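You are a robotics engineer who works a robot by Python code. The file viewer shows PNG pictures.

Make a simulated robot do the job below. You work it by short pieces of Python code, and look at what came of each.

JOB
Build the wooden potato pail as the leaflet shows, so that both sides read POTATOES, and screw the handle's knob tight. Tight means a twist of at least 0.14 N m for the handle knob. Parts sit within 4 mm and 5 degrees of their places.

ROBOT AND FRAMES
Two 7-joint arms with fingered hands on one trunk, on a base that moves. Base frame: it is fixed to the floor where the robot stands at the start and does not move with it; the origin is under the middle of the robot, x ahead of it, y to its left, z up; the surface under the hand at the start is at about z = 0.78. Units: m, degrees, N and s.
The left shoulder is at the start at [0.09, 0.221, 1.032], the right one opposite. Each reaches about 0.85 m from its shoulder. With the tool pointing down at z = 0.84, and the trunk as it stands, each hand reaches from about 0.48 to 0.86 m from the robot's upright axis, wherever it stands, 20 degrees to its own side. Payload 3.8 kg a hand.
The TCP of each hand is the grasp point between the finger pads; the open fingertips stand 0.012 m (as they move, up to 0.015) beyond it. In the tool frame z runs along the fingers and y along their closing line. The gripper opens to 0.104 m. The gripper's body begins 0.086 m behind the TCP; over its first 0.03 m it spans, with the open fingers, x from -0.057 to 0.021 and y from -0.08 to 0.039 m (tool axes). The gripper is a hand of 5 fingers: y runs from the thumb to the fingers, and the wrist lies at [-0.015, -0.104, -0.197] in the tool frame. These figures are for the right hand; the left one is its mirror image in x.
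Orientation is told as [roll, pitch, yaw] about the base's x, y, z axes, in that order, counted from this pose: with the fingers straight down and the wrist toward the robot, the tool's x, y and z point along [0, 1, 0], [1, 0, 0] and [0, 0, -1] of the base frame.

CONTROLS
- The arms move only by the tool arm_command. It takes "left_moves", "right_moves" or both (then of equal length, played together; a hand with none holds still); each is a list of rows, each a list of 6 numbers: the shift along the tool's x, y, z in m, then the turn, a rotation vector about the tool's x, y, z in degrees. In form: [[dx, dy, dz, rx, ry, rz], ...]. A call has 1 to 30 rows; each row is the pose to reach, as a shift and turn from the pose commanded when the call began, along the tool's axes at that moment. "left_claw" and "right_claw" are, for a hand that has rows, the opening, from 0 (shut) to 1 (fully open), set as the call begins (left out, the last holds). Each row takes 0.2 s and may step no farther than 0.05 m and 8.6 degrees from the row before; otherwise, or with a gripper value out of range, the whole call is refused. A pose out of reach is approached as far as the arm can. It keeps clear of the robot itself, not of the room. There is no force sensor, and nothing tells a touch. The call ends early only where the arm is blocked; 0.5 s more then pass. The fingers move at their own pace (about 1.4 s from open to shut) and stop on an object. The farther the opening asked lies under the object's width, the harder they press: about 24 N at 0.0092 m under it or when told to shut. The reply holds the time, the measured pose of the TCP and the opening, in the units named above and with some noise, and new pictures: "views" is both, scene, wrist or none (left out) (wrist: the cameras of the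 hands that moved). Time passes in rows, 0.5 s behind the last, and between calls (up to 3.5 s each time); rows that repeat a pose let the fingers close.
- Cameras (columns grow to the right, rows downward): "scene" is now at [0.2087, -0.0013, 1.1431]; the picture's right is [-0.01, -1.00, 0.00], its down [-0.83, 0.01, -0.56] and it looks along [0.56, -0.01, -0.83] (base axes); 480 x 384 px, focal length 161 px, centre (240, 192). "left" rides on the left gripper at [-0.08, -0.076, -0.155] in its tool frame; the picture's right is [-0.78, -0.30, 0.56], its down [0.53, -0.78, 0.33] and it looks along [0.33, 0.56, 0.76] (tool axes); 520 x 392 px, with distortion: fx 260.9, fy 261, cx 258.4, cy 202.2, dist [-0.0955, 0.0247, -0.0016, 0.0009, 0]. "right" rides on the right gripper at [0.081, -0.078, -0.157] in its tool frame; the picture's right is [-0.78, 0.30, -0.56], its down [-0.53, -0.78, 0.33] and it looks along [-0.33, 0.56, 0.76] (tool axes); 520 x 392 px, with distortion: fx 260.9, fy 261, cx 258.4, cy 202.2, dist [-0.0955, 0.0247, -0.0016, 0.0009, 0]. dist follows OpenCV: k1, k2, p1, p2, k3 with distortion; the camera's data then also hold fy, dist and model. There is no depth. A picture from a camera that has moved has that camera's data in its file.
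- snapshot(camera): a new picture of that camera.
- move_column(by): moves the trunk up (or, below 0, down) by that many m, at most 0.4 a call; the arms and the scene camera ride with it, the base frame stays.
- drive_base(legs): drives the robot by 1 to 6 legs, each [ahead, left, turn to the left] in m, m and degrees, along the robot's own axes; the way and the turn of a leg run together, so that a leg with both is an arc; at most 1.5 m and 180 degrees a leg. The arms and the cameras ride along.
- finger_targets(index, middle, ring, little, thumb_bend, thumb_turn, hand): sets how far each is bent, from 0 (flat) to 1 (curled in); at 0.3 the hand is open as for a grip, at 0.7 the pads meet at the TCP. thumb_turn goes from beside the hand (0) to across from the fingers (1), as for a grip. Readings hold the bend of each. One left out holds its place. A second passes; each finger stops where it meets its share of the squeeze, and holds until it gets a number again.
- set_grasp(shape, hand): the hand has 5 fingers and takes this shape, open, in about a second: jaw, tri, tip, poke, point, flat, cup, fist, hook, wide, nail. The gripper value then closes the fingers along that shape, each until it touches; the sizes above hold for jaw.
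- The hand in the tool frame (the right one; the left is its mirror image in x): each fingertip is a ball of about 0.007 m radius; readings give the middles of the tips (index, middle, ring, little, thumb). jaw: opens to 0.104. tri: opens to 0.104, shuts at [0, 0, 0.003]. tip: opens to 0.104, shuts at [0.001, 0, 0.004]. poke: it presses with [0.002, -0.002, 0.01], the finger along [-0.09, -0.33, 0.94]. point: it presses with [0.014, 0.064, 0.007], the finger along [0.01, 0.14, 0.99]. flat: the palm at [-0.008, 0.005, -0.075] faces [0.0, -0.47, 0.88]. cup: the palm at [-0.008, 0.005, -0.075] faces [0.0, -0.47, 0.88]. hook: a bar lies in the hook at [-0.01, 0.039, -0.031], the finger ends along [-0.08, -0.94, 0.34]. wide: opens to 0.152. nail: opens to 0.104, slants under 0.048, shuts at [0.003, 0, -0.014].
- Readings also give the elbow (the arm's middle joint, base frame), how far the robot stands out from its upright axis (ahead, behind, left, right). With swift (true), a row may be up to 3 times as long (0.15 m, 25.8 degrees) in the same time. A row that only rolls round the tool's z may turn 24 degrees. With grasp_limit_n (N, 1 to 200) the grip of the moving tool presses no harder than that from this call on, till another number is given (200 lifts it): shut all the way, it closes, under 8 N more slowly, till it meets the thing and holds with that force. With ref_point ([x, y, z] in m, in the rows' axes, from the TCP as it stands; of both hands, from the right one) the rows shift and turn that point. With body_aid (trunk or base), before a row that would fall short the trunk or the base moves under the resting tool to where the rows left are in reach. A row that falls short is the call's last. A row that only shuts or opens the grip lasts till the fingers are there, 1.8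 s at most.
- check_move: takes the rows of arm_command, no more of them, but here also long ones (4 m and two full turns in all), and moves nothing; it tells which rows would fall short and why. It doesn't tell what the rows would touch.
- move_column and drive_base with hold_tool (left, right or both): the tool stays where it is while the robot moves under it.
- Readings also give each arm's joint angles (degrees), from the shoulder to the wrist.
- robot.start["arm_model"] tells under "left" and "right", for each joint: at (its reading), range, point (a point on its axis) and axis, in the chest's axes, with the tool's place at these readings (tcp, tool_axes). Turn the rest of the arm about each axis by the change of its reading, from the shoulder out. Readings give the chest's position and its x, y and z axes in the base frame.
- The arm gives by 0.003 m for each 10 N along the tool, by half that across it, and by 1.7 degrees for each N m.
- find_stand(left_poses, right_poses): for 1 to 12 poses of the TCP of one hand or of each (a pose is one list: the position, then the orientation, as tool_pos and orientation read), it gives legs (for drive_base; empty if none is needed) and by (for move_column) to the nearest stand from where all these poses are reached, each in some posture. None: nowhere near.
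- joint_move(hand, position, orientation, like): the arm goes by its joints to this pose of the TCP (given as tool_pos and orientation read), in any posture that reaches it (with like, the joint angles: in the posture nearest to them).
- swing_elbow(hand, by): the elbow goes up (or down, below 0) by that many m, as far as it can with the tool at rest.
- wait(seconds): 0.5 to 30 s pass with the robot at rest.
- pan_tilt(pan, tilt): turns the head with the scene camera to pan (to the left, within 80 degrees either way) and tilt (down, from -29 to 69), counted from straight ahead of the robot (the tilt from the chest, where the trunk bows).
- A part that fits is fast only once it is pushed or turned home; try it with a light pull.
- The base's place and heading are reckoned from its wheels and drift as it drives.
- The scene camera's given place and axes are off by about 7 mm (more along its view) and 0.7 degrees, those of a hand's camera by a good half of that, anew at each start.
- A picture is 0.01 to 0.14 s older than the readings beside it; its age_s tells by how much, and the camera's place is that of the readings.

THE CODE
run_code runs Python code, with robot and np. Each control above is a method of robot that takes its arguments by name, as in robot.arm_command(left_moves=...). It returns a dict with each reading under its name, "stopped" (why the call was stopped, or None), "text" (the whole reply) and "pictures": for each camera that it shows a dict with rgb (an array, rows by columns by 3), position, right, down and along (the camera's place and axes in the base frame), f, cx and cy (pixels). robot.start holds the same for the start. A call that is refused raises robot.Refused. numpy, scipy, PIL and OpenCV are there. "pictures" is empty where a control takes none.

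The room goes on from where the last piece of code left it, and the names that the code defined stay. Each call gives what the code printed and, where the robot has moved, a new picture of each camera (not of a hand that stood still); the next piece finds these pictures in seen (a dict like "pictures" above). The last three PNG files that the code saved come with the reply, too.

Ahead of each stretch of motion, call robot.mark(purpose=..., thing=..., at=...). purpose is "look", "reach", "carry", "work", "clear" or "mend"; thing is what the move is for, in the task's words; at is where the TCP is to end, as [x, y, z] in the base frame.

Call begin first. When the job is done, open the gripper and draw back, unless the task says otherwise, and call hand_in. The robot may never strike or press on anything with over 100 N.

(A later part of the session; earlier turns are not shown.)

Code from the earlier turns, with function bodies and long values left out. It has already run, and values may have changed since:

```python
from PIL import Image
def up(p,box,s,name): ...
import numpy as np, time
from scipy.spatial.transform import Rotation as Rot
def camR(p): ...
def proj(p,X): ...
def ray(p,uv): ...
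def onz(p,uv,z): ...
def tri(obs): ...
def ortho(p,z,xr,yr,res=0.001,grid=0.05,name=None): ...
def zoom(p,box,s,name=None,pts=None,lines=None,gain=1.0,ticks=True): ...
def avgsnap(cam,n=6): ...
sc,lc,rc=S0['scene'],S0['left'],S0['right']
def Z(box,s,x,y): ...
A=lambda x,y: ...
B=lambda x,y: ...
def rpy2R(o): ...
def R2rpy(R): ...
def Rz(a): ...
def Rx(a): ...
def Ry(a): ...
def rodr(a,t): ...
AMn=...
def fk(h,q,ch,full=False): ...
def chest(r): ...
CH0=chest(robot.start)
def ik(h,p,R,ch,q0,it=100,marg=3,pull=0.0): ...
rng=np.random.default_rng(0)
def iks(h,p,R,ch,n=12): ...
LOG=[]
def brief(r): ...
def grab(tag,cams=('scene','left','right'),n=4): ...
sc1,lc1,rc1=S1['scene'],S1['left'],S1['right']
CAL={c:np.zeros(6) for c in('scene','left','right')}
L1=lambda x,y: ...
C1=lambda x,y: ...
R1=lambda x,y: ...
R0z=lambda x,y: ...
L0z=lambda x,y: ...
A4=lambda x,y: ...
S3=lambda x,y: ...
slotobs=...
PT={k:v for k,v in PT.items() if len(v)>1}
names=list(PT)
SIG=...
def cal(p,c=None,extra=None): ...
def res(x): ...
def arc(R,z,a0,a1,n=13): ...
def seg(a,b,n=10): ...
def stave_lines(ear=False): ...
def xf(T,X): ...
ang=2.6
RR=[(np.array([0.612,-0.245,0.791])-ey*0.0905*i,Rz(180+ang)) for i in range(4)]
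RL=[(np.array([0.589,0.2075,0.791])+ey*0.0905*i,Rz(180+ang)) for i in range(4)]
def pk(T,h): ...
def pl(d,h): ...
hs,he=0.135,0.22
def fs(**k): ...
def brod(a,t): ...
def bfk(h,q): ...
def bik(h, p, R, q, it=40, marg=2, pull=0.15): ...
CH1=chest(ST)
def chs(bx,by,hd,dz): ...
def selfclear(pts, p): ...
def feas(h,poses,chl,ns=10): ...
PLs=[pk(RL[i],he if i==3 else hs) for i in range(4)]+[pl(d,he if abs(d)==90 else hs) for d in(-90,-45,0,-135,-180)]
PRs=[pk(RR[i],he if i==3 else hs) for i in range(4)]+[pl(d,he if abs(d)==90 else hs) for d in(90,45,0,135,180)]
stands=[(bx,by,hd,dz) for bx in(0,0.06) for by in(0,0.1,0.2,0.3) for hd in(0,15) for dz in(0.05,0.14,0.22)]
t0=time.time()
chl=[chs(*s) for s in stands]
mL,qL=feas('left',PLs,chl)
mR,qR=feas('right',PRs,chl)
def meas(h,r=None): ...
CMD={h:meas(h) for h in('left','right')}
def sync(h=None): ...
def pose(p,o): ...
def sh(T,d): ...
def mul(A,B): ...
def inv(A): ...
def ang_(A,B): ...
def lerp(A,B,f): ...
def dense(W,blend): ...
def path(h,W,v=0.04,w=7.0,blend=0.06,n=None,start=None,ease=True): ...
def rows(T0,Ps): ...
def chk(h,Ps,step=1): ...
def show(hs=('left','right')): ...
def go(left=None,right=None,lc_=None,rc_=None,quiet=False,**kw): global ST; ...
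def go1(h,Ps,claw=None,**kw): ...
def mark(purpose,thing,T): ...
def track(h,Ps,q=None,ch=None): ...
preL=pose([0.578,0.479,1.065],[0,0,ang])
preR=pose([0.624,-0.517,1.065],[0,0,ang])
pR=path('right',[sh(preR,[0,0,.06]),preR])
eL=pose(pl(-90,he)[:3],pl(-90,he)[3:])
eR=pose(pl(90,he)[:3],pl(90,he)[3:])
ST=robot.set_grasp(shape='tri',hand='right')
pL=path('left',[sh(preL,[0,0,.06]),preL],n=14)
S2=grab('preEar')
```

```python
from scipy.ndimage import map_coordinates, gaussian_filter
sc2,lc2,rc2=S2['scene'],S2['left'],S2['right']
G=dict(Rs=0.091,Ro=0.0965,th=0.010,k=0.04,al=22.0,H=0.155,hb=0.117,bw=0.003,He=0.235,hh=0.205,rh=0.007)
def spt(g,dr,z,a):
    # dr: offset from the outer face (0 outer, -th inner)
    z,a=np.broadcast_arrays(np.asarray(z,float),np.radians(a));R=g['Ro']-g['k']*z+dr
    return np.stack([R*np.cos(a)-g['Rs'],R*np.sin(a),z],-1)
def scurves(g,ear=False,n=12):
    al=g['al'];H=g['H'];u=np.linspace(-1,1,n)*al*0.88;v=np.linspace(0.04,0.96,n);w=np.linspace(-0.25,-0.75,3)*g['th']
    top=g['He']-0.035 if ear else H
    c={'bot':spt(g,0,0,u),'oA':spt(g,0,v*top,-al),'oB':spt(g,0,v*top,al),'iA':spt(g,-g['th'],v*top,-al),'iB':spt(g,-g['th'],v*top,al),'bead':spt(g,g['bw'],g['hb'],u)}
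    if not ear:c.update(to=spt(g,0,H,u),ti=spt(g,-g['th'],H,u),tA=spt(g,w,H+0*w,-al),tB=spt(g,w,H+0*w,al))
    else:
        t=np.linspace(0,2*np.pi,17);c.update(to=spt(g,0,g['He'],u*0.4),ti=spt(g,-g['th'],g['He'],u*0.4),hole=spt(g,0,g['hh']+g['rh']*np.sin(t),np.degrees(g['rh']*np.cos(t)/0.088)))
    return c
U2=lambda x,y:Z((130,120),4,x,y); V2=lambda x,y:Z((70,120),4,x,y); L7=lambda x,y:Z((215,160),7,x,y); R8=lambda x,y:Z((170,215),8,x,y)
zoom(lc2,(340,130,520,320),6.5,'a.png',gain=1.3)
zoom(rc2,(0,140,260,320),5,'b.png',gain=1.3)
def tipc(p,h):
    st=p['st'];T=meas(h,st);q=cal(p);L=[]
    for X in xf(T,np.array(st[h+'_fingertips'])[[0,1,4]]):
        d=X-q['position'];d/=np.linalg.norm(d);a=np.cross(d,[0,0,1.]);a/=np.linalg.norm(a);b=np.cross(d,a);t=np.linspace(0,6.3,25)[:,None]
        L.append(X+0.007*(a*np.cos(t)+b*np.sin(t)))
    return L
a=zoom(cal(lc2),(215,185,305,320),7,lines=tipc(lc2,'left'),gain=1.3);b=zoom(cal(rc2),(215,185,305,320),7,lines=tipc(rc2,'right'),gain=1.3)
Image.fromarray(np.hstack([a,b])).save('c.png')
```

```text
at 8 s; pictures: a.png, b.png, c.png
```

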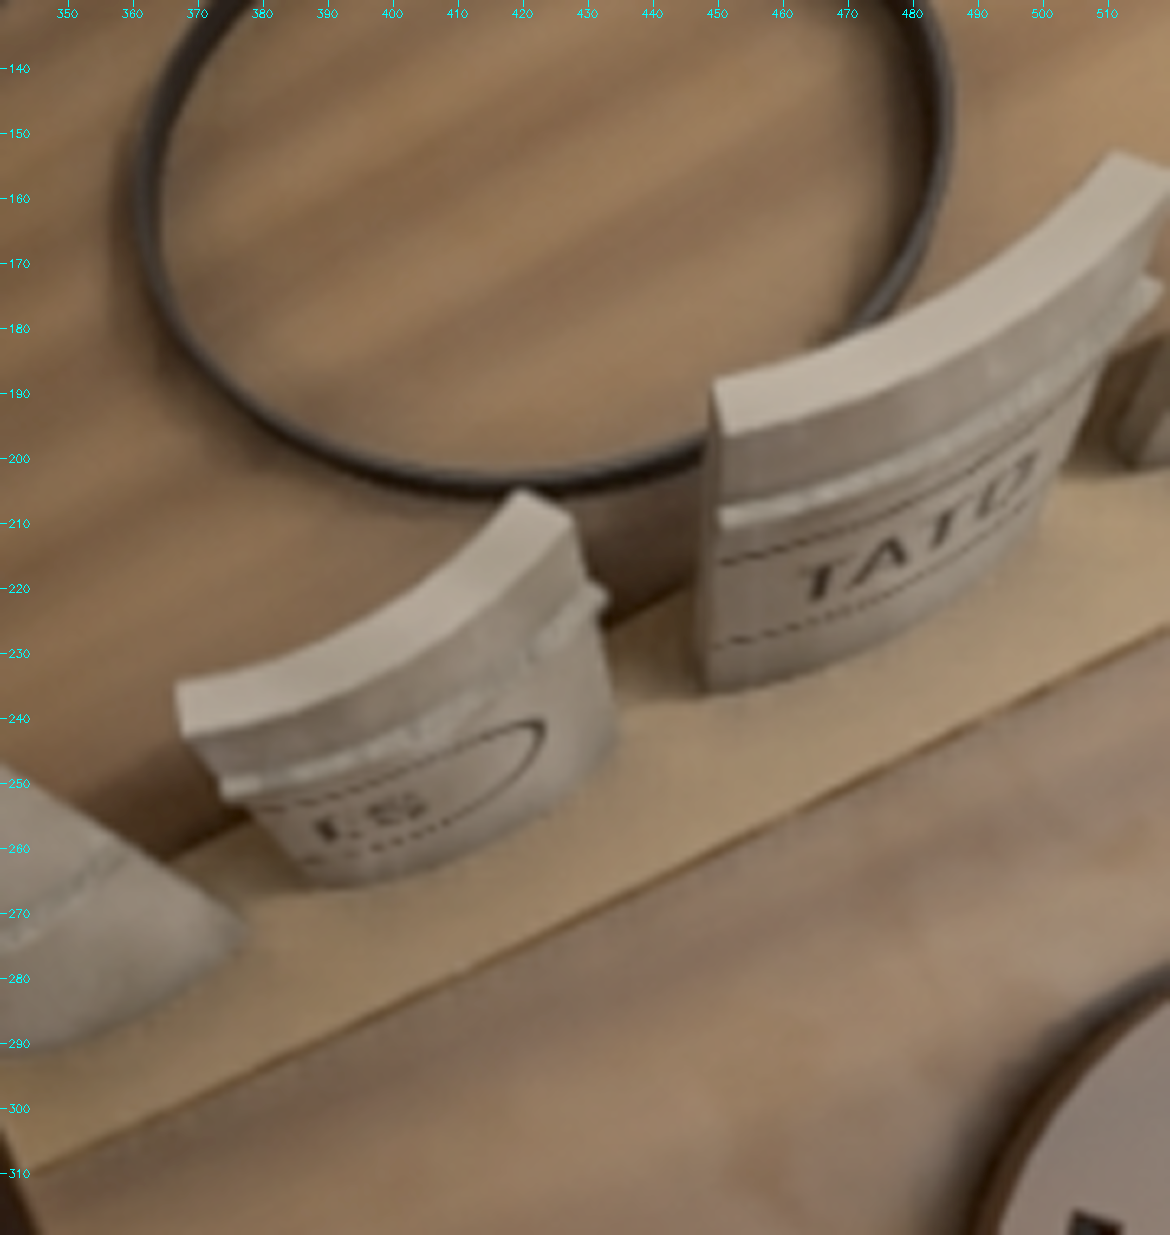

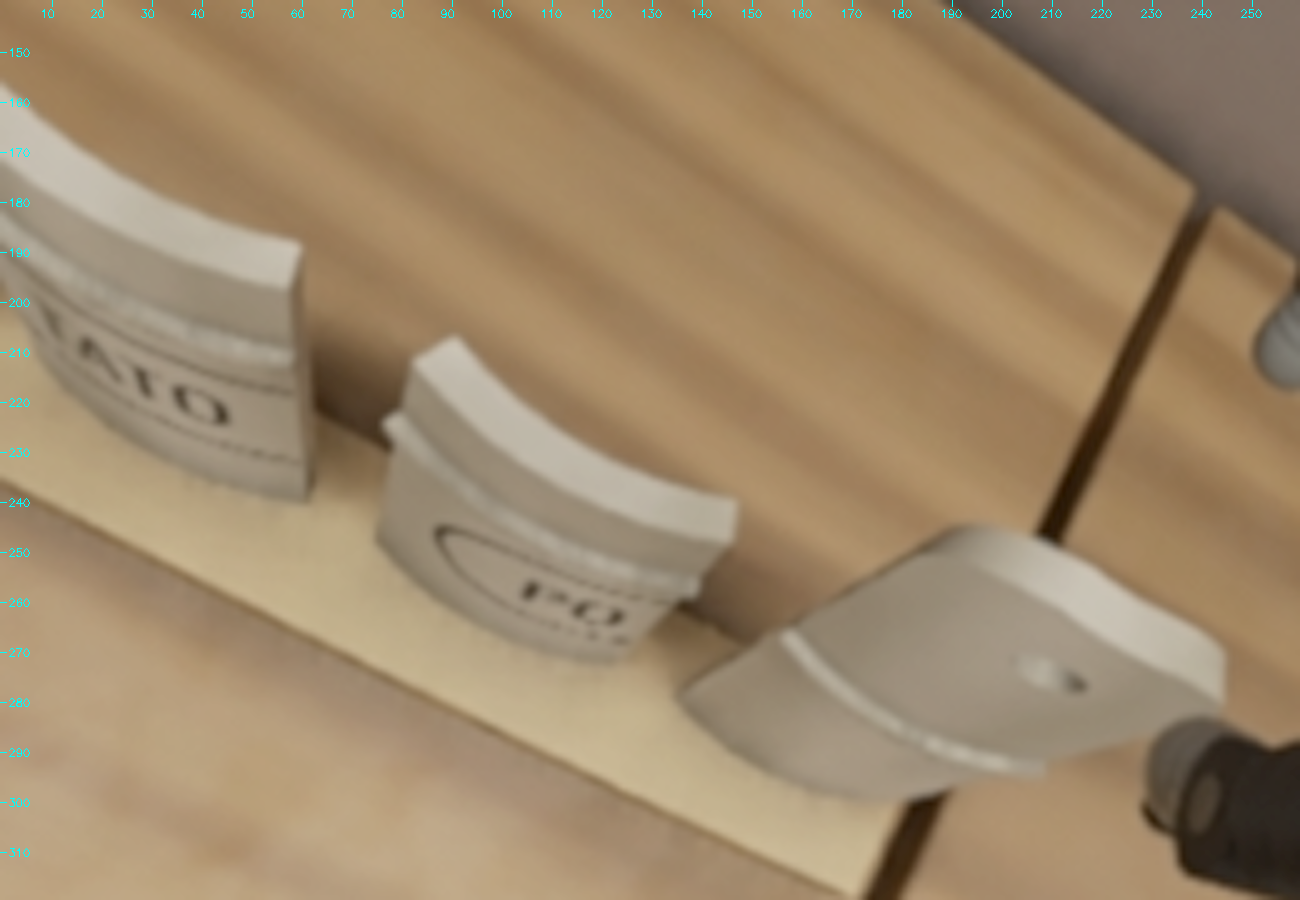

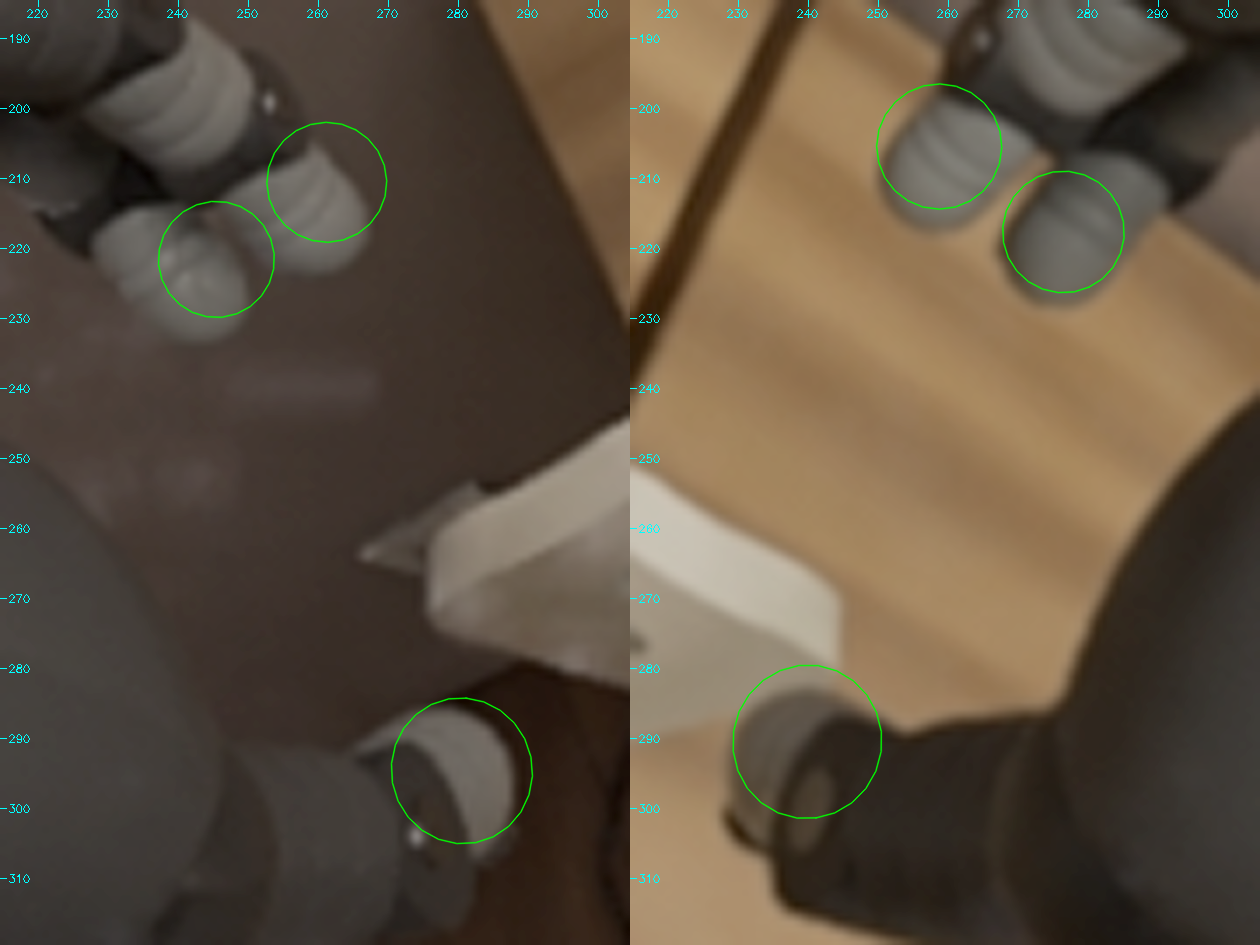

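```python
class Fit:
    def __init__(s): s.v={};s.pr={};s.terms=[];s.pics={}
    def add(s,k,v,sig,prior=None):
        v=np.atleast_1d(np.array(v,float));s.v[k]=v.copy();s.pr[k]=(v.copy() if prior is None else np.atleast_1d(np.array(prior,float)),np.broadcast_to(np.array(sig,float),v.shape).copy())
    def pic(s,p,sig=(0.0005,0.1)):
        k='pic_'+p['tag']+'_'+p['cam']
        if k not in s.v:s.add(k,np.zeros(6),np.r_[[sig[0]]*3,[np.radians(sig[1])]*3]);s.pics[k]=p
        return k
    def cam(s,p,v=None):
        v=v or s.v;return cal(p,v.get('cal_'+p['cam'],CAL[p['cam']]),v[s.pic(p)])
    def pt(s,p,fn,uv,sig=0.5,name=''): s.pic(p);s.terms.append(dict(p=p,fn=fn,uv=np.array(uv,float).reshape(-1,2),sig=sig,name=name,kind='pt'))
    def edge(s,p,fn,sig=0.5,name='',pol=0,mask=None,thr=3): s.pic(p);s.terms.append(dict(p=p,fn=fn,sig=sig,name=name,kind='e',pol=pol,mask=mask,ok=None,thr=thr))
    def con(s,fn,name=''): s.terms.append(dict(fn=fn,kind='c',name=name))
    def search(s,rng_=3.0):
        for t in s.terms:
            if t['kind']!='e':continue
            p=t['p'];uv=proj(s.cam(p),t['fn'](s.v));d=np.gradient(uv,axis=0);d/=np.linalg.norm(d,axis=1)[:,None]+1e-9;n=np.c_[-d[:,1],d[:,0]]
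            if 'flt' not in p:p['flt']=gaussian_filter(p['rgb'].astype(float),(0.5,0.5,0))
            o=np.arange(-rng_-1,rng_+1.01,0.25);Q=uv[:,None,None]+o[None,:,None,None]*n[:,None,None]+np.array([-1,0,1.])[None,None,:,None]*d[:,None,None]
            I=np.stack([map_coordinates(p['flt'][...,c],[Q[...,1],Q[...,0]],order=1,mode='nearest').mean(2) for c in range(3)],-1)
            gr=(I[:,8:]-I[:,:-8])/2;oo=o[4:-4];g=np.linalg.norm(gr,axis=2)
            if t['pol']:g=np.where(gr.sum(2)*t['pol']>0,g,0)
            i=(g*np.exp(-0.5*(oo/(1.5*rng_))**2)).argmax(1);ok=(i>0)&(i<len(oo)-1)&(g[np.arange(len(i)),i]>t['thr']);off=np.zeros(len(i))
            for j in np.where(ok)[0]:
                a=i[j]
                while 0<a<len(oo)-1 and max(g[j,a-1],g[j,a+1])>g[j,a]:a+=1 if g[j,a+1]>g[j,a-1] else -1
                if a in(0,len(oo)-1):ok[j]=False;continue
                l=slice(max(a-3,0),a+4);w=np.maximum(g[j,l]-0.75*g[j,a],0);off[j]=(w*oo[l]).sum()/w.sum()
            H_,W_=p['rgb'].shape[:2];ok&=(uv[:,0]>3)&(uv[:,0]<W_-4)&(uv[:,1]>3)&(uv[:,1]<H_-4)
            if t['mask'] is not None:ok&=t['mask'](uv)
            t['uv']=uv+off[:,None]*n;t['n']=n;t['ok']=ok
    def tres(s,t,v,cams):
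        if t['kind']=='c':return np.atleast_1d(t['fn'](v))
        k=id(t['p'])
        if k not in cams:cams[k]=s.cam(t['p'],v)
        if t['kind']=='pt':return ((proj(cams[k],np.reshape(t['fn'](v),(-1,3)))-t['uv'])/t['sig']).ravel()
        if t['ok'] is None or not t['ok'].any():return np.zeros(0)
        return (((proj(cams[k],t['fn'](v))-t['uv'])*t['n']).sum(1)/t['sig'])[t['ok']]
    def solve(s,it=4,fixed=()):
        keys=[k for k in s.v if k not in fixed];off={};n=0
        for k in keys:off[k]=n;n+=len(s.v[k])
        class Rec(dict):
            def __getitem__(d,k):d.used.add(k);return dict.__getitem__(d,k)
            def get(d,k,x=None):d.used.add(k);return dict.get(d,k,x)
        for t in s.terms:
            r=Rec(s.v);r.used=set();s.tres(t,r,{});t['use']=r.used
        sg=np.concatenate([s.pr[k][1] for k in keys])
        for _ in range(it):
            cams={};r0=[s.tres(t,s.v,cams) for t in s.terms];ro=np.r_[0,np.cumsum([len(r) for r in r0])];J=np.zeros((ro[-1],n))
            for k in keys:
                ts=[i for i,t in enumerate(s.terms) if k in t['use']]
                for j in range(len(s.v[k])):
                    h=1e-5;v=dict(s.v);v[k]=s.v[k].copy();v[k][j]+=h;cc={} if k[:4] in('cal_','pic_') else cams
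                    for i in ts:J[ro[i]:ro[i+1],off[k]+j]=(s.tres(s.terms[i],v,cc)-r0[i])/h
            r=np.concatenate(r0);rp=np.concatenate([s.v[k]-s.pr[k][0] for k in keys])/sg;Js=J*sg;dx=np.zeros(n)
            isE=np.concatenate([np.full(len(a),t['kind']=='e') for a,t in zip(r0,s.terms)])
            for _2 in range(5):
                rr=r+Js@dx;w=np.where(isE,1/(1+(rr/1.5)**2),1/np.sqrt(1+(rr/2.5)**2));Hh=Js.T@(Js*w[:,None])+np.eye(n);dx=-np.linalg.solve(Hh,Js.T@(w*r)+rp)
            for k in keys:s.v[k]=s.v[k]+(dx*sg)[off[k]:off[k]+len(s.v[k])]
        sd=np.sqrt(np.diag(np.linalg.inv(Hh)))*sg;s.sd={k:sd[off[k]:off[k]+len(s.v[k])] for k in keys};s.rms=np.sqrt(np.mean((r+Js@dx)**2));s.med=np.median(np.abs(r+Js@dx))
    def rep(s,keys,bad=2.0):
        print('rms',round(s.rms,2),'med',round(s.med,2))
        for k in keys:
            if k[:4] in('cal_','pic_'):print(k,np.round(s.v[k][:3]*1e3,1),np.round(np.degrees(s.v[k][3:6]),2),s.v[k][6:],'sd',np.round(s.sd[k][:3]*1e3,1) if k in s.sd else '')
            else:print(k,s.v[k],'sd',s.sd.get(k))
        for t in s.terms:
            if t['kind']=='pt':
                r=s.tres(t,s.v,{})*t['sig']
                if np.abs(r).max()>bad:print('  bad',t['name'],t['p']['tag'],t['p']['cam'],np.round(r,1))
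GK=['Ro','th','k','al','H','hb','bw','He','hh','rh']
def gv(v):
    g=dict(zip(GK,v['G']));g['Rs']=v['disc'][4];return g
def rackT(v,side,i):
    r=v['rack'+side];R=Rz(r[3]);d=v['st%s%d'%(side,i)]
    return (r[:3]+R@np.array([d[0],d[1]+i*v['pitch'][0]*(1 if side=='L' else -1),0]),R@Rz(180+d[2])@Ry(v['lean'][0]))
def corner(side,i,nm):
    # nm: t/b, o/i, L/R as seen from the outside
    def f(v):
        g=gv(v);return xf(rackT(v,side,i),spt(g,0 if nm[1]=='o' else -g['th'],g['H'] if nm[0]=='t' else 0,g['al']*(-1 if nm[2]=='L' else 1)))
    return f
def slotc(k): return lambda v:np.array([v['disc'][0]+v['disc'][4]*np.cos(np.radians(v['disc'][3]+45*k)),v['disc'][1]+v['disc'][4]*np.sin(np.radians(v['disc'][3]+45*k)),v['disc'][2]])
F=Fit()
for c in CAL:F.add('cal_'+c,CAL[c],np.r_[SIG[c],0.004,0.003,0.7,0.7],prior=np.r_[np.zeros(8),-.5,-.5])
F.add('disc',[0.3918,0.2694,0.7976,2.6,0.091],[.05,.05,.05,5,.01])
F.add('G',[G[k] for k in GK],[.004,.003,.05,1,.02,.02,.002,.02,.02,.002])
F.add('rackL',[0.589,0.2075,0.791,2.6],[.05,.05,.05,3]);F.add('rackR',[0.61,-0.25,0.791,2.6],[.05,.05,.05,3]);F.add('pitch',0.0905,.01);F.add('lean',0,4)
for s_ in'LR':
    for i in range(4):F.add('st%s%d'%(s_,i),[0,0,0],[.0004,.0004,.3])
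F.con(lambda v:[(v['rackL'][2]-v['rackR'][2])/.0005,(v['rackL'][3]-v['rackR'][3])/.3,(v['G'][0]-v['G'][1]/2-v['disc'][4])/.0005])
for k,ob in slotobs.items():
    for p,uv in ob:F.pt(p,slotc(k),uv,0.25,'slot%d'%k)
for k in names:
    if k.endswith('back') and k!='leafback':continue
    F.add('P_'+k,tri([(cal(p),uv) for p,uv in PT[k]])[0],0.1)
    for p,uv in PT[k]:F.pt(p,(lambda k:lambda v:v['P_'+k])(k),uv,0.7,k)
F.con(lambda v:[(v['P_leafBL'][2]-v['P_leafBR'][2])/.001,(v['P_leafTL'][2]-v['P_leafTR'][2])/.001])
a6=lambda x,y:Z((340,130),6.5,x,y);b5=lambda x,y:Z((0,140),5,x,y);s10=lambda x,y:Z((100,175),10,x,y);t10=lambda x,y:Z((280,170),10,x,y-600);r8=lambda x,y:Z((170,215),8,x,y)
CO=[(lc2,'L',2,'tiL',a6(174,683)),(lc2,'L',2,'toL',a6(182,739)),(lc2,'L',2,'tiR',a6(520,485)),(lc2,'L',2,'toR',a6(572,516)),(lc2,'L',2,'boL',a6(300,884)),(lc2,'L',2,'boR',a6(620,742)),
(lc2,'L',1,'tiL',a6(711,381)),(lc2,'L',1,'toL',a6(722,436)),(lc2,'L',1,'tiR',a6(1114,148)),(lc2,'L',1,'boL',a6(708,693)),
(rc2,'R',2,'tiL',b5(456,334)),(rc2,'R',2,'toL',b5(413,360)),(rc2,'R',2,'tiR',b5(740,502)),(rc2,'R',2,'toR',b5(734,544)),(rc2,'R',2,'boL',b5(376,538)),(rc2,'R',2,'boR',b5(616,662)),
(rc2,'R',1,'tiR',b5(303,244)),(rc2,'R',1,'toR',b5(290,291)),(rc2,'R',1,'boR',b5(306,502)),(rc2,'R',3,'boL',b5(676,694)),(lc2,'L',3,'boR',a6(252,936)),
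(lc,'L',0,'tiR',B(561,124)),(lc,'L',0,'toR',B(582,138)),(lc,'L',0,'tiL',B(411,238)),(lc,'L',0,'toL',B(413,262)),(lc,'L',1,'tiR',B(345,296)),(lc,'L',0,'boL',B(592,426)),(lc,'L',0,'boR',B(740,326)),(lc,'L',1,'boR',B(558,452)),(lc,'L',2,'toL',B(38,555)),
(lc1,'L',0,'tiR',L7(938,220)),(lc1,'L',0,'tiL',L7(766,338)),(lc1,'L',1,'tiR',L7(686,391)),(lc1,'L',1,'tiL',L7(528,494)),(lc1,'L',2,'tiR',L7(458,544)),(lc1,'L',2,'tiL',L7(311,641)),
(sc,'L',2,'toL',A(327,281)),(sc,'L',2,'tiR',A(512,261)),(sc,'L',1,'toL',A(571,272)),(sc,'L',1,'tiR',A(752,255)),(sc,'L',0,'toL',A(813,265)),(sc,'L',3,'boR',A(558,574)),(sc,'L',1,'boR',A(922,567)),
(rc1,'R',0,'tiL',r8(408,117)),(rc1,'R',0,'tiR',r8(600,222)),(rc1,'R',1,'tiL',r8(683,275)),(rc1,'R',1,'tiR',r8(852,362)),(rc1,'L',0,'tiR',R1(88,268))]
for p,s_,i,nm,uv in CO:F.pt(p,corner(s_,i,nm),uv,0.5,f'{s_}{i}{nm}')
def tippt(p,h,i):
    X=xf(meas(h,p['st']),p['st'][h+'_fingertips'][i]);return lambda v:X
c7=lambda x,y:Z((215,185),7,x,y)
for p,h,i,uv in[(lc2,'left',0,c7(310,214)),(lc2,'left',1,c7(190,281)),(lc2,'left',4,c7(447,778)),(rc2,'right',0,c7(938-630,171)),(rc2,'right',1,c7(1057-630,249)),(rc2,'right',4,c7(805-630,760))]:F.pt(p,tippt(p,h,i),uv,1.0,'tip')
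F.add('holeL',[0.59,0.48,1.0],.1);F.add('holeR',[0.63,-0.52,1.0],.1)
def holef(s_):
    return lambda v:xf(rackT(v,s_,3),spt(gv(v),0,gv(v)['hh'],0))
F.pt(lc2,holef('L'),U2(718,585),0.6,'hole');F.pt(rc2,holef('R'),b5(1050,674),0.6,'hole');F.pt(sc,holef('R'),Z((380,50),7,604,183),0.7,'hole');F.pt(sc1,holef('R'),t10(830,729),0.6,'hole');F.pt(sc1,holef('L'),s10(170,188),0.6,'hole')
t0=time.time();F.solve(4);print(time.time()-t0)
F.rep(['cal_scene','cal_left','cal_right','disc','G','rackL','rackR','pitch','lean','P_knob','P_leafBL','P_leafTL']+[k for k in F.v if k[:4]=='pic_'],1.3)
```

```text
2.5761892795562744
rms 0.71 med 0.31
cal_scene [-4.7 -2.3 -0.2] [-0.68  0.15  0.46] [-0.0029 -0.0012 -0.6155 -0.5552] sd [1.4 1.5 1.9]
cal_left [-0.9 -5.6 -8.2] [-0.29  0.32  0.25] [-0.0019 -0.0014 -0.6245 -0.7214] sd [0.8 0.9 1.6]
cal_right [-3.3  0.8  4.3] [-0.02  0.34 -0.38] [ 0.0021  0.0015 -0.1317 -0.6007] sd [0.8 0.8 1.6]
disc [0.3941 0.2665 0.7997 2.4133 0.0907] sd [0.0009 0.0009 0.0019 0.1097 0.0003]
G [ 0.0952  0.0089  0.0386 21.9787  0.1459  0.117   0.003   0.235   0.1868  0.007 ] sd [0.0006 0.0002 0.0045 0.205  0.001  0.02   0.002  0.02   0.0015 0.002 ]
rackL [0.5818 0.2012 0.8028 2.2645] sd [0.0013 0.0007 0.002  0.1643]
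rackR [ 0.6006 -0.2488  0.8029  2.3704] sd [0.0013 0.0007 0.002  0.1898]
pitch [0.0901] sd [0.0003]
lean [-0.5671] sd [0.2884]
P_knob [ 0.7377 -0.1285  0.7884] sd [0.0032 0.0017 0.0043]
P_leafBL [0.3109 0.1032 0.7863] sd [0.0011 0.0011 0.003 ]
P_leafTL [0.4621 0.11   1.0412] sd [0.0011 0.0008 0.0017]
pic_start_scene [-0.  -0.1  0.1] [0.01 0.01 0.02] [] sd [0.5 0.5 0.5]
pic_start_left [-0.1 -0.1  0.1] [ 0.02 -0.01 -0.02] [] sd [0.4 0.4 0.4]
pic_up_left [-0.1  0.3 -0. ] [-0.12 -0.01  0.05] [] sd [0.5 0.5 0.5]
pic_up_scene [-0.   0.1 -0.1] [-0.04 -0.01  0.  ] [] sd [0.5 0.5 0.5]
pic_up_right [-0.1  0.3  0.1] [-0.05 -0.05 -0.08] [] sd [0.5 0.5 0.5]
pic_start_right [ 0.1  0.1 -0.2] [0.02 0.06 0.04] [] sd [0.5 0.4 0.5]
pic_preEar_left [ 0.2 -0.3 -0.2] [ 0.07  0.06 -0.  ] [] sd [0.5 0.4 0.5]
pic_preEar_right [-0.  -0.3  0.2] [ 0.03  0.02 -0.01] [] sd [0.5 0.4 0.5]
  bad leafTR start scene [-2.3 -0.1]
  bad leafTR start right [1.7 1.1]
  bad L2boL preEar left [3.2 1.1]
  bad tip preEar left [-0.  -1.6]
  bad tip preEar left [ 1.6 -0.2]
at 8 s; pictures: none, as the robot has not moved
```

```python
def commit(F):
    for c in CAL:
        if 'cal_'+c in F.v:CAL[c]=F.v['cal_'+c].copy()
commit(F);F.v['G'][7]=0.212;F.v['G'][5]=0.108;F.v['G'][9]=0.0075;G=gv(F.v)
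def full_lines(g,ear):
    al=g['al'];u=np.linspace(-al,al,13);H=g['He']-0.022 if ear else g['H']
    L=[spt(g,0,0,u),spt(g,g['bw'],g['hb'],u)]+[spt(g,0,np.linspace(0,H,5),s) for s in(-al,al)]
    if ear:L+=[spt(g,0,g['He'],u*.4),spt(g,-g['th'],g['He'],u*.4),scurves(g,True)['hole']]
    else:L+=[np.vstack([spt(g,0,H,u),spt(g,-g['th'],H,u[::-1]),spt(g,0,H,u[:1])])]
    return L
lines=[xf(rackT(F.v,s_,i),l) for s_ in'LR' for i in range(4) for l in full_lines(G,i==3)]
a=zoom(F.cam(lc2),(260,195,440,305),7,lines=lines,gain=1.3);b=zoom(F.cam(rc2),(70,195,250,305),7,lines=lines,gain=1.3)
Image.fromarray(np.vstack([a,b])).save('a.png')
a=zoom(F.cam(sc),(0,55,140,170),6,lines=lines,gain=1.3);b=zoom(F.cam(sc),(410,55,480,170),6,lines=lines,gain=1.3)
Image.fromarray(np.hstack([a,b])).save('b.png')
```

```text
at 8 s; pictures: a.png, b.png
```

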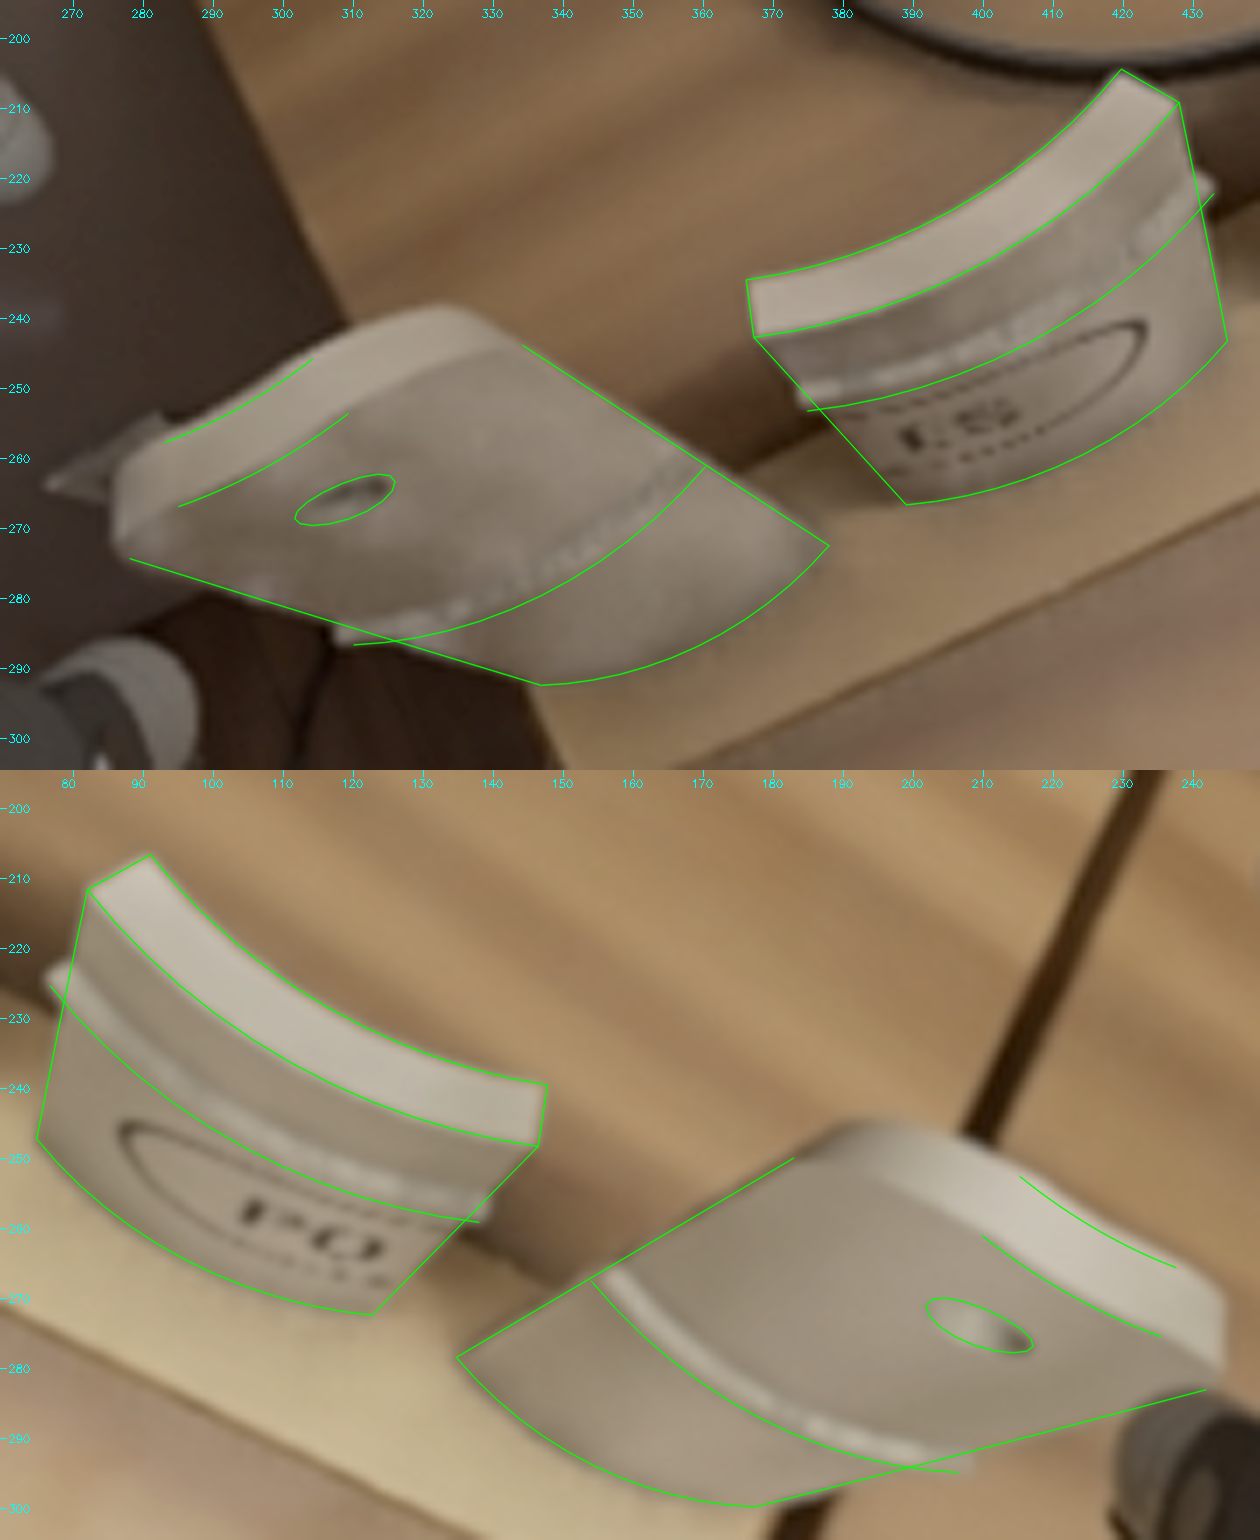

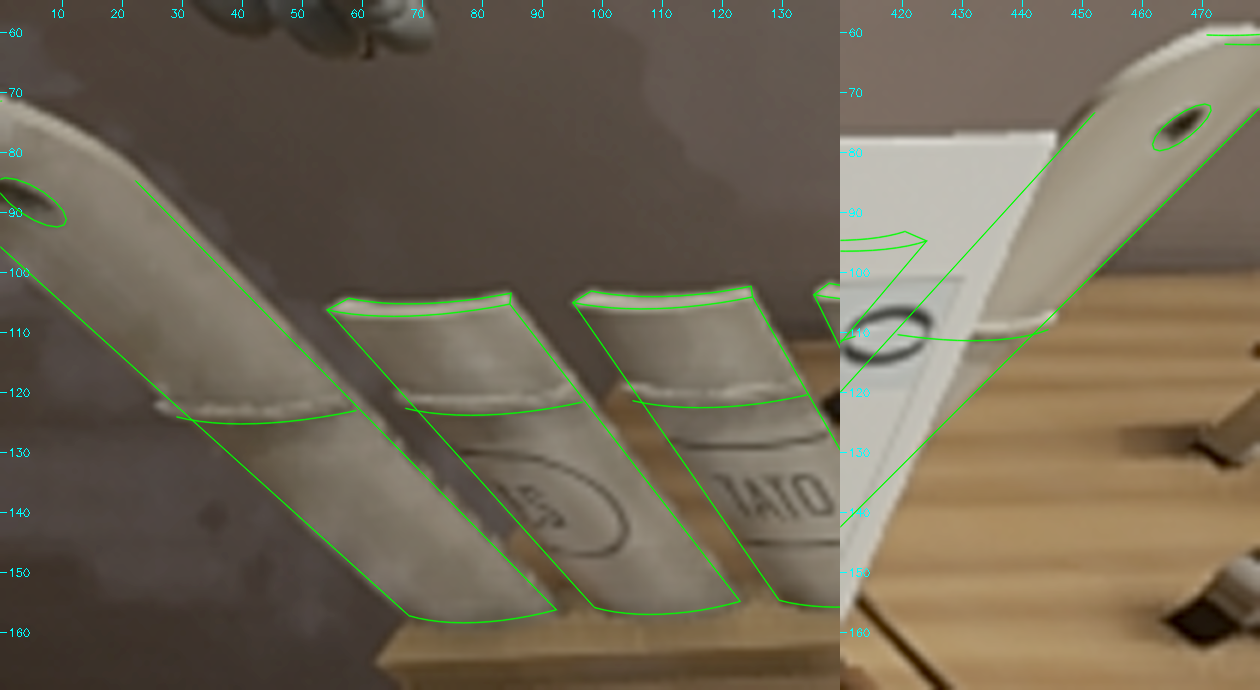

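```python
F.v['G'][7]=0.213;F.v['G'][5]=0.111;F.v['G'][9]=0.007;G=gv(F.v)
RACK={(s_,i):(rackT(F.v,s_,i)[0],Rz(182.35)) for s_ in'LR' for i in range(4)}
def gripS(zg,roll=0,dy=0):
    # tool pose in the stave frame (x outward, z up); thumb outside
    return (np.array([G['Ro']-G['k']*zg-G['th']/2-G['Rs'],dy,zg]),Rx(roll)@rpy2R([0,0,180]))
sync()
gE=gripS(0.175)
tL=mul(RACK['L',3],gE);tR=mul(RACK['R',3],gE);print(tL[0],R2rpy(tL[1]),tR[0])
mark('reach','tall staves',tL)
go(left=path('left',[sh(tL,[0,0,.05]),tL],v=0.025,n=6),right=path('right',[sh(tR,[0,0,.05]),tR],v=0.025,n=6),lc_=0.33,rc_=0.33)
S3_=grab('atEar',('left','right'))
lines=[xf(RACK[k],l) for k in RACK for l in full_lines(G,k[1]==3)]
a=zoom(cal(S3_['left']),(170,170,400,330),5,lines=lines,gain=1.3);b=zoom(cal(S3_['right']),(120,170,350,330),5,lines=lines,gain=1.3)
Image.fromarray(np.vstack([a,b])).save('a.png')
```

```text
[0.5777 0.4713 0.9778] [0.   0.   2.35] [ 0.6186 -0.5186  0.9779]
t 10.2 stopped None base [-0.0002, -0.0001, -0.2] chest [-0.0186, 0.0006, 1.2746]
  left [0.5777, 0.473, 0.9779] [-0.1, -0.1, 2.6] open 0.0357 err mm [0.  1.7 0.1] deg [-0.1 -0.1  0.2] q [46.0, 61.8, -40.2, 73.6, 65.2, -54.4, 6.3]
  right [0.6174, -0.5183, 0.9798] [0.2, 0.0, 2.0] open 0.0356 err mm [-1.2  0.3  1.9] deg [ 0.2  0.  -0.3] q [58.6, 50.3, -39.5, 46.2, 70.6, -56.1, -19.1]
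at 10 s; pictures: scene, right, left, a.png
```

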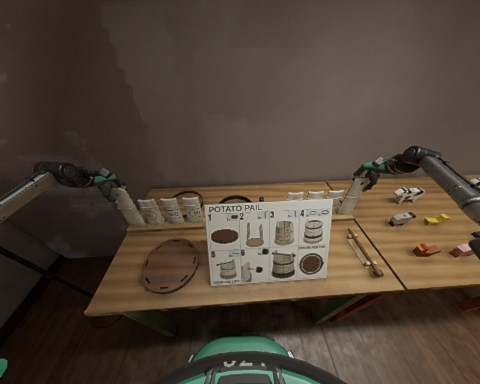

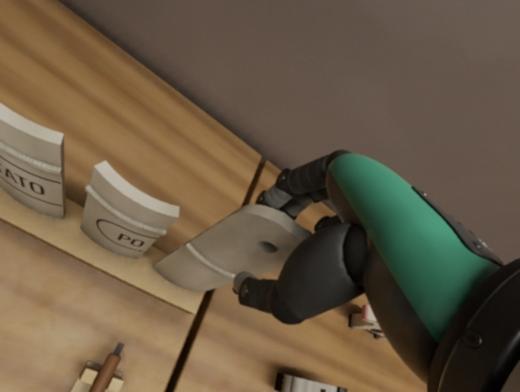

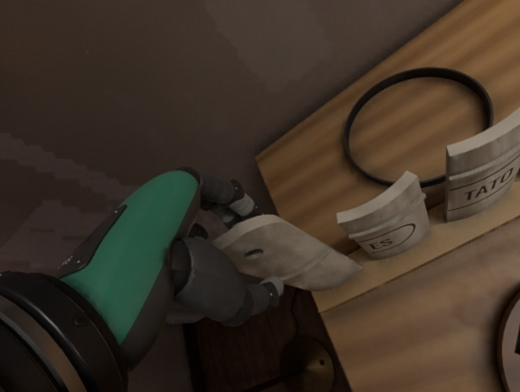

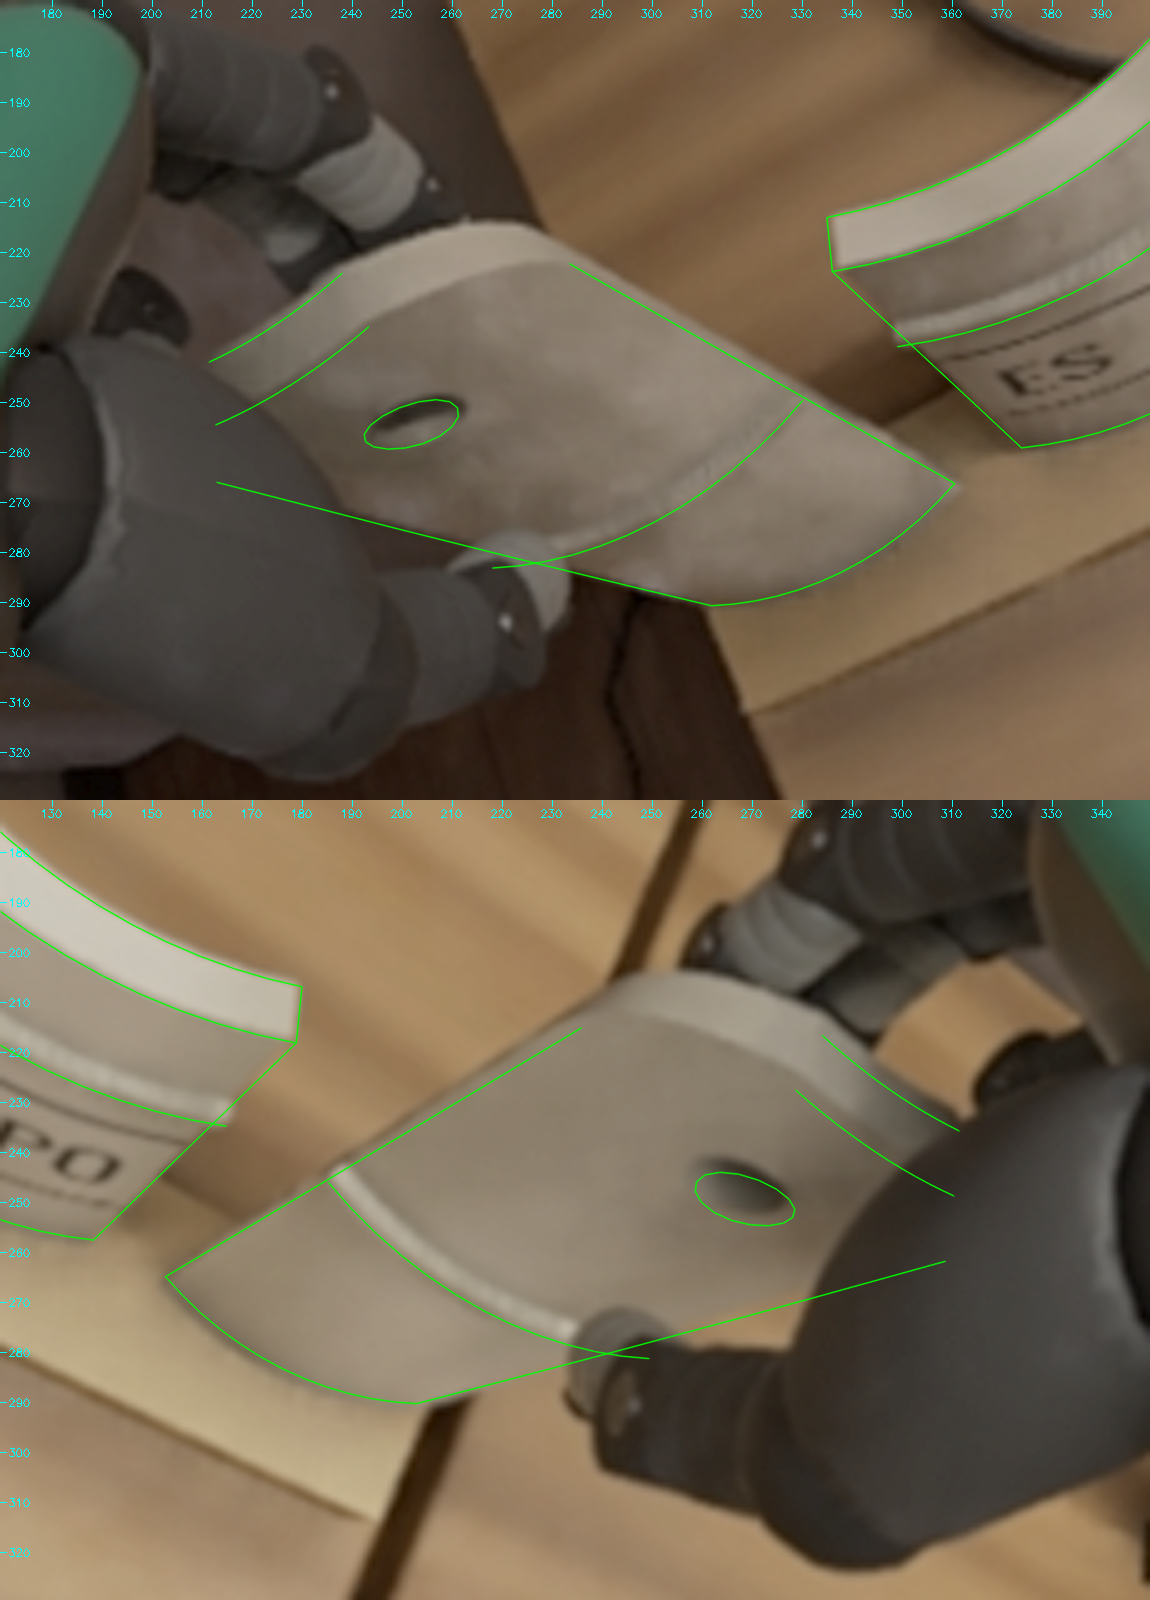

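```python
for p in LOG:
    if p['cam']!='scene':
        T=meas(p['cam'],p['st']);print(p['tag'],p['cam'],T[1].T@(p['position']-T[0]),np.degrees(Rot.from_matrix(T[1].T@camR(p).T).as_rotvec()))
go(left=[CMD['left']],right=[CMD['right']],lc_=0,rc_=0)
print(ST['left_fingertips'],ST['right_fingertips'])
S4=grab('closedEar',('left','right'),2)
mark('carry','tall staves',sh(CMD['left'],[0,0,.04]))
go(left=path('left',[sh(CMD['left'],[0,0,.04])],v=0.01),right=path('right',[sh(CMD['right'],[0,0,.04])],v=0.01))
print(ST['left_fingertips'],ST['right_fingertips'])
S5=grab('liftEar')
a=zoom(cal(S5['left']),(190,190,420,330),5,gain=1.3);b=zoom(cal(S5['right']),(100,190,330,330),5,gain=1.3)
Image.fromarray(np.vstack([a,b])).save('a.png')
a=zoom(S5['scene'],(90,160,170,240),8,gain=1.3);b=zoom(S5['scene'],(310,150,390,230),8,gain=1.3)
Image.fromarray(np.hstack([a,b])).save('b.png')
```

```text
start left [-0.0808 -0.0762 -0.1553] [ -38.5417  -38.3891 -143.6781]
start right [ 0.0812 -0.0772 -0.1564] [-38.4558  38.4221 143.6353]
up left [-0.0811 -0.0746 -0.1549] [ -38.7309  -38.44   -143.6922]
up right [ 0.0823 -0.0762 -0.1566] [-38.6009  38.5046 143.564 ]
preEar left [-0.079  -0.0771 -0.1563] [ -38.4911  -38.342  -143.7151]
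preEar right [ 0.0801 -0.078  -0.1582] [-38.4865  38.3617 143.729 ]
atEar left [-0.0815 -0.0769 -0.1542] [ -38.5758  -38.3104 -143.6302]
atEar right [ 0.0822 -0.0791 -0.1552] [-38.947   38.6456 143.5298]
t 12.4 stopped None base [-0.0002, -0.0001, -0.2] chest [-0.0182, 0.0005, 1.2746]
  left [0.578, 0.473, 0.9779] [0.0, -0.2, 2.6] open 0.0013 err mm [0.3 1.7 0.1] deg [ 0.  -0.2  0.2] q [46.0, 61.9, -40.2, 73.7, 65.1, -54.3, 6.4]
  right [0.6179, -0.5179, 0.9794] [0.1, -0.2, 2.1] open 0.0035 err mm [-0.7  0.7  1.5] deg [ 0.1 -0.2 -0.2] q [58.5, 50.3, -39.5, 46.2, 70.7, -56.1, -19.3]
[[-0.012, 0.004, 0.0028], [0.0093, 0.0049, 0.0045], [0.0257, -0.0068, -0.0615], [0.036, -0.0075, -0.0671], [0.0001, -0.0142, 0.0029]] [[0.003, 0.0059, 0.0051], [-0.0125, 0.0059, 0.0042], [-0.0252, -0.0079, -0.0632], [-0.0354, -0.0075, -0.0683], [-0.0013, -0.0128, 0.0016]]
t 14.3 stopped None base [-0.0002, -0.0001, -0.2] chest [-0.0181, 0.0007, 1.2745]
  left [0.5761, 0.4724, 1.0148] [-0.1, 0.2, 2.7] open 0.0012 err mm [-1.6  1.1 -3. ] deg [-0.1  0.2  0.4] q [48.7, 63.4, -38.8, 76.1, 65.8, -59.1, 6.9]
  right [0.6162, -0.5179, 1.0193] [0.1, -0.1, 2.0] open 0.002 err mm [-2.4  0.7  1.4] deg [ 0.1 -0.1 -0.3] q [61.2, 52.2, -39.0, 49.8, 69.4, -60.7, -16.6]
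[[-0.0083, 0.0059, 0.0036], [0.0087, 0.0051, 0.0054], [0.0253, -0.0036, -0.0663], [0.0374, -0.0058, -0.071], [0.0008, -0.0131, 0.0028]] [[0.0118, 0.0035, 0.0037], [-0.0124, 0.0056, 0.0043], [-0.0244, -0.0049, -0.065], [-0.0364, -0.0062, -0.0693], [-0.0005, -0.0147, 0.0034]]
at 14 s; pictures: scene, right, left, a.png, b.png
```

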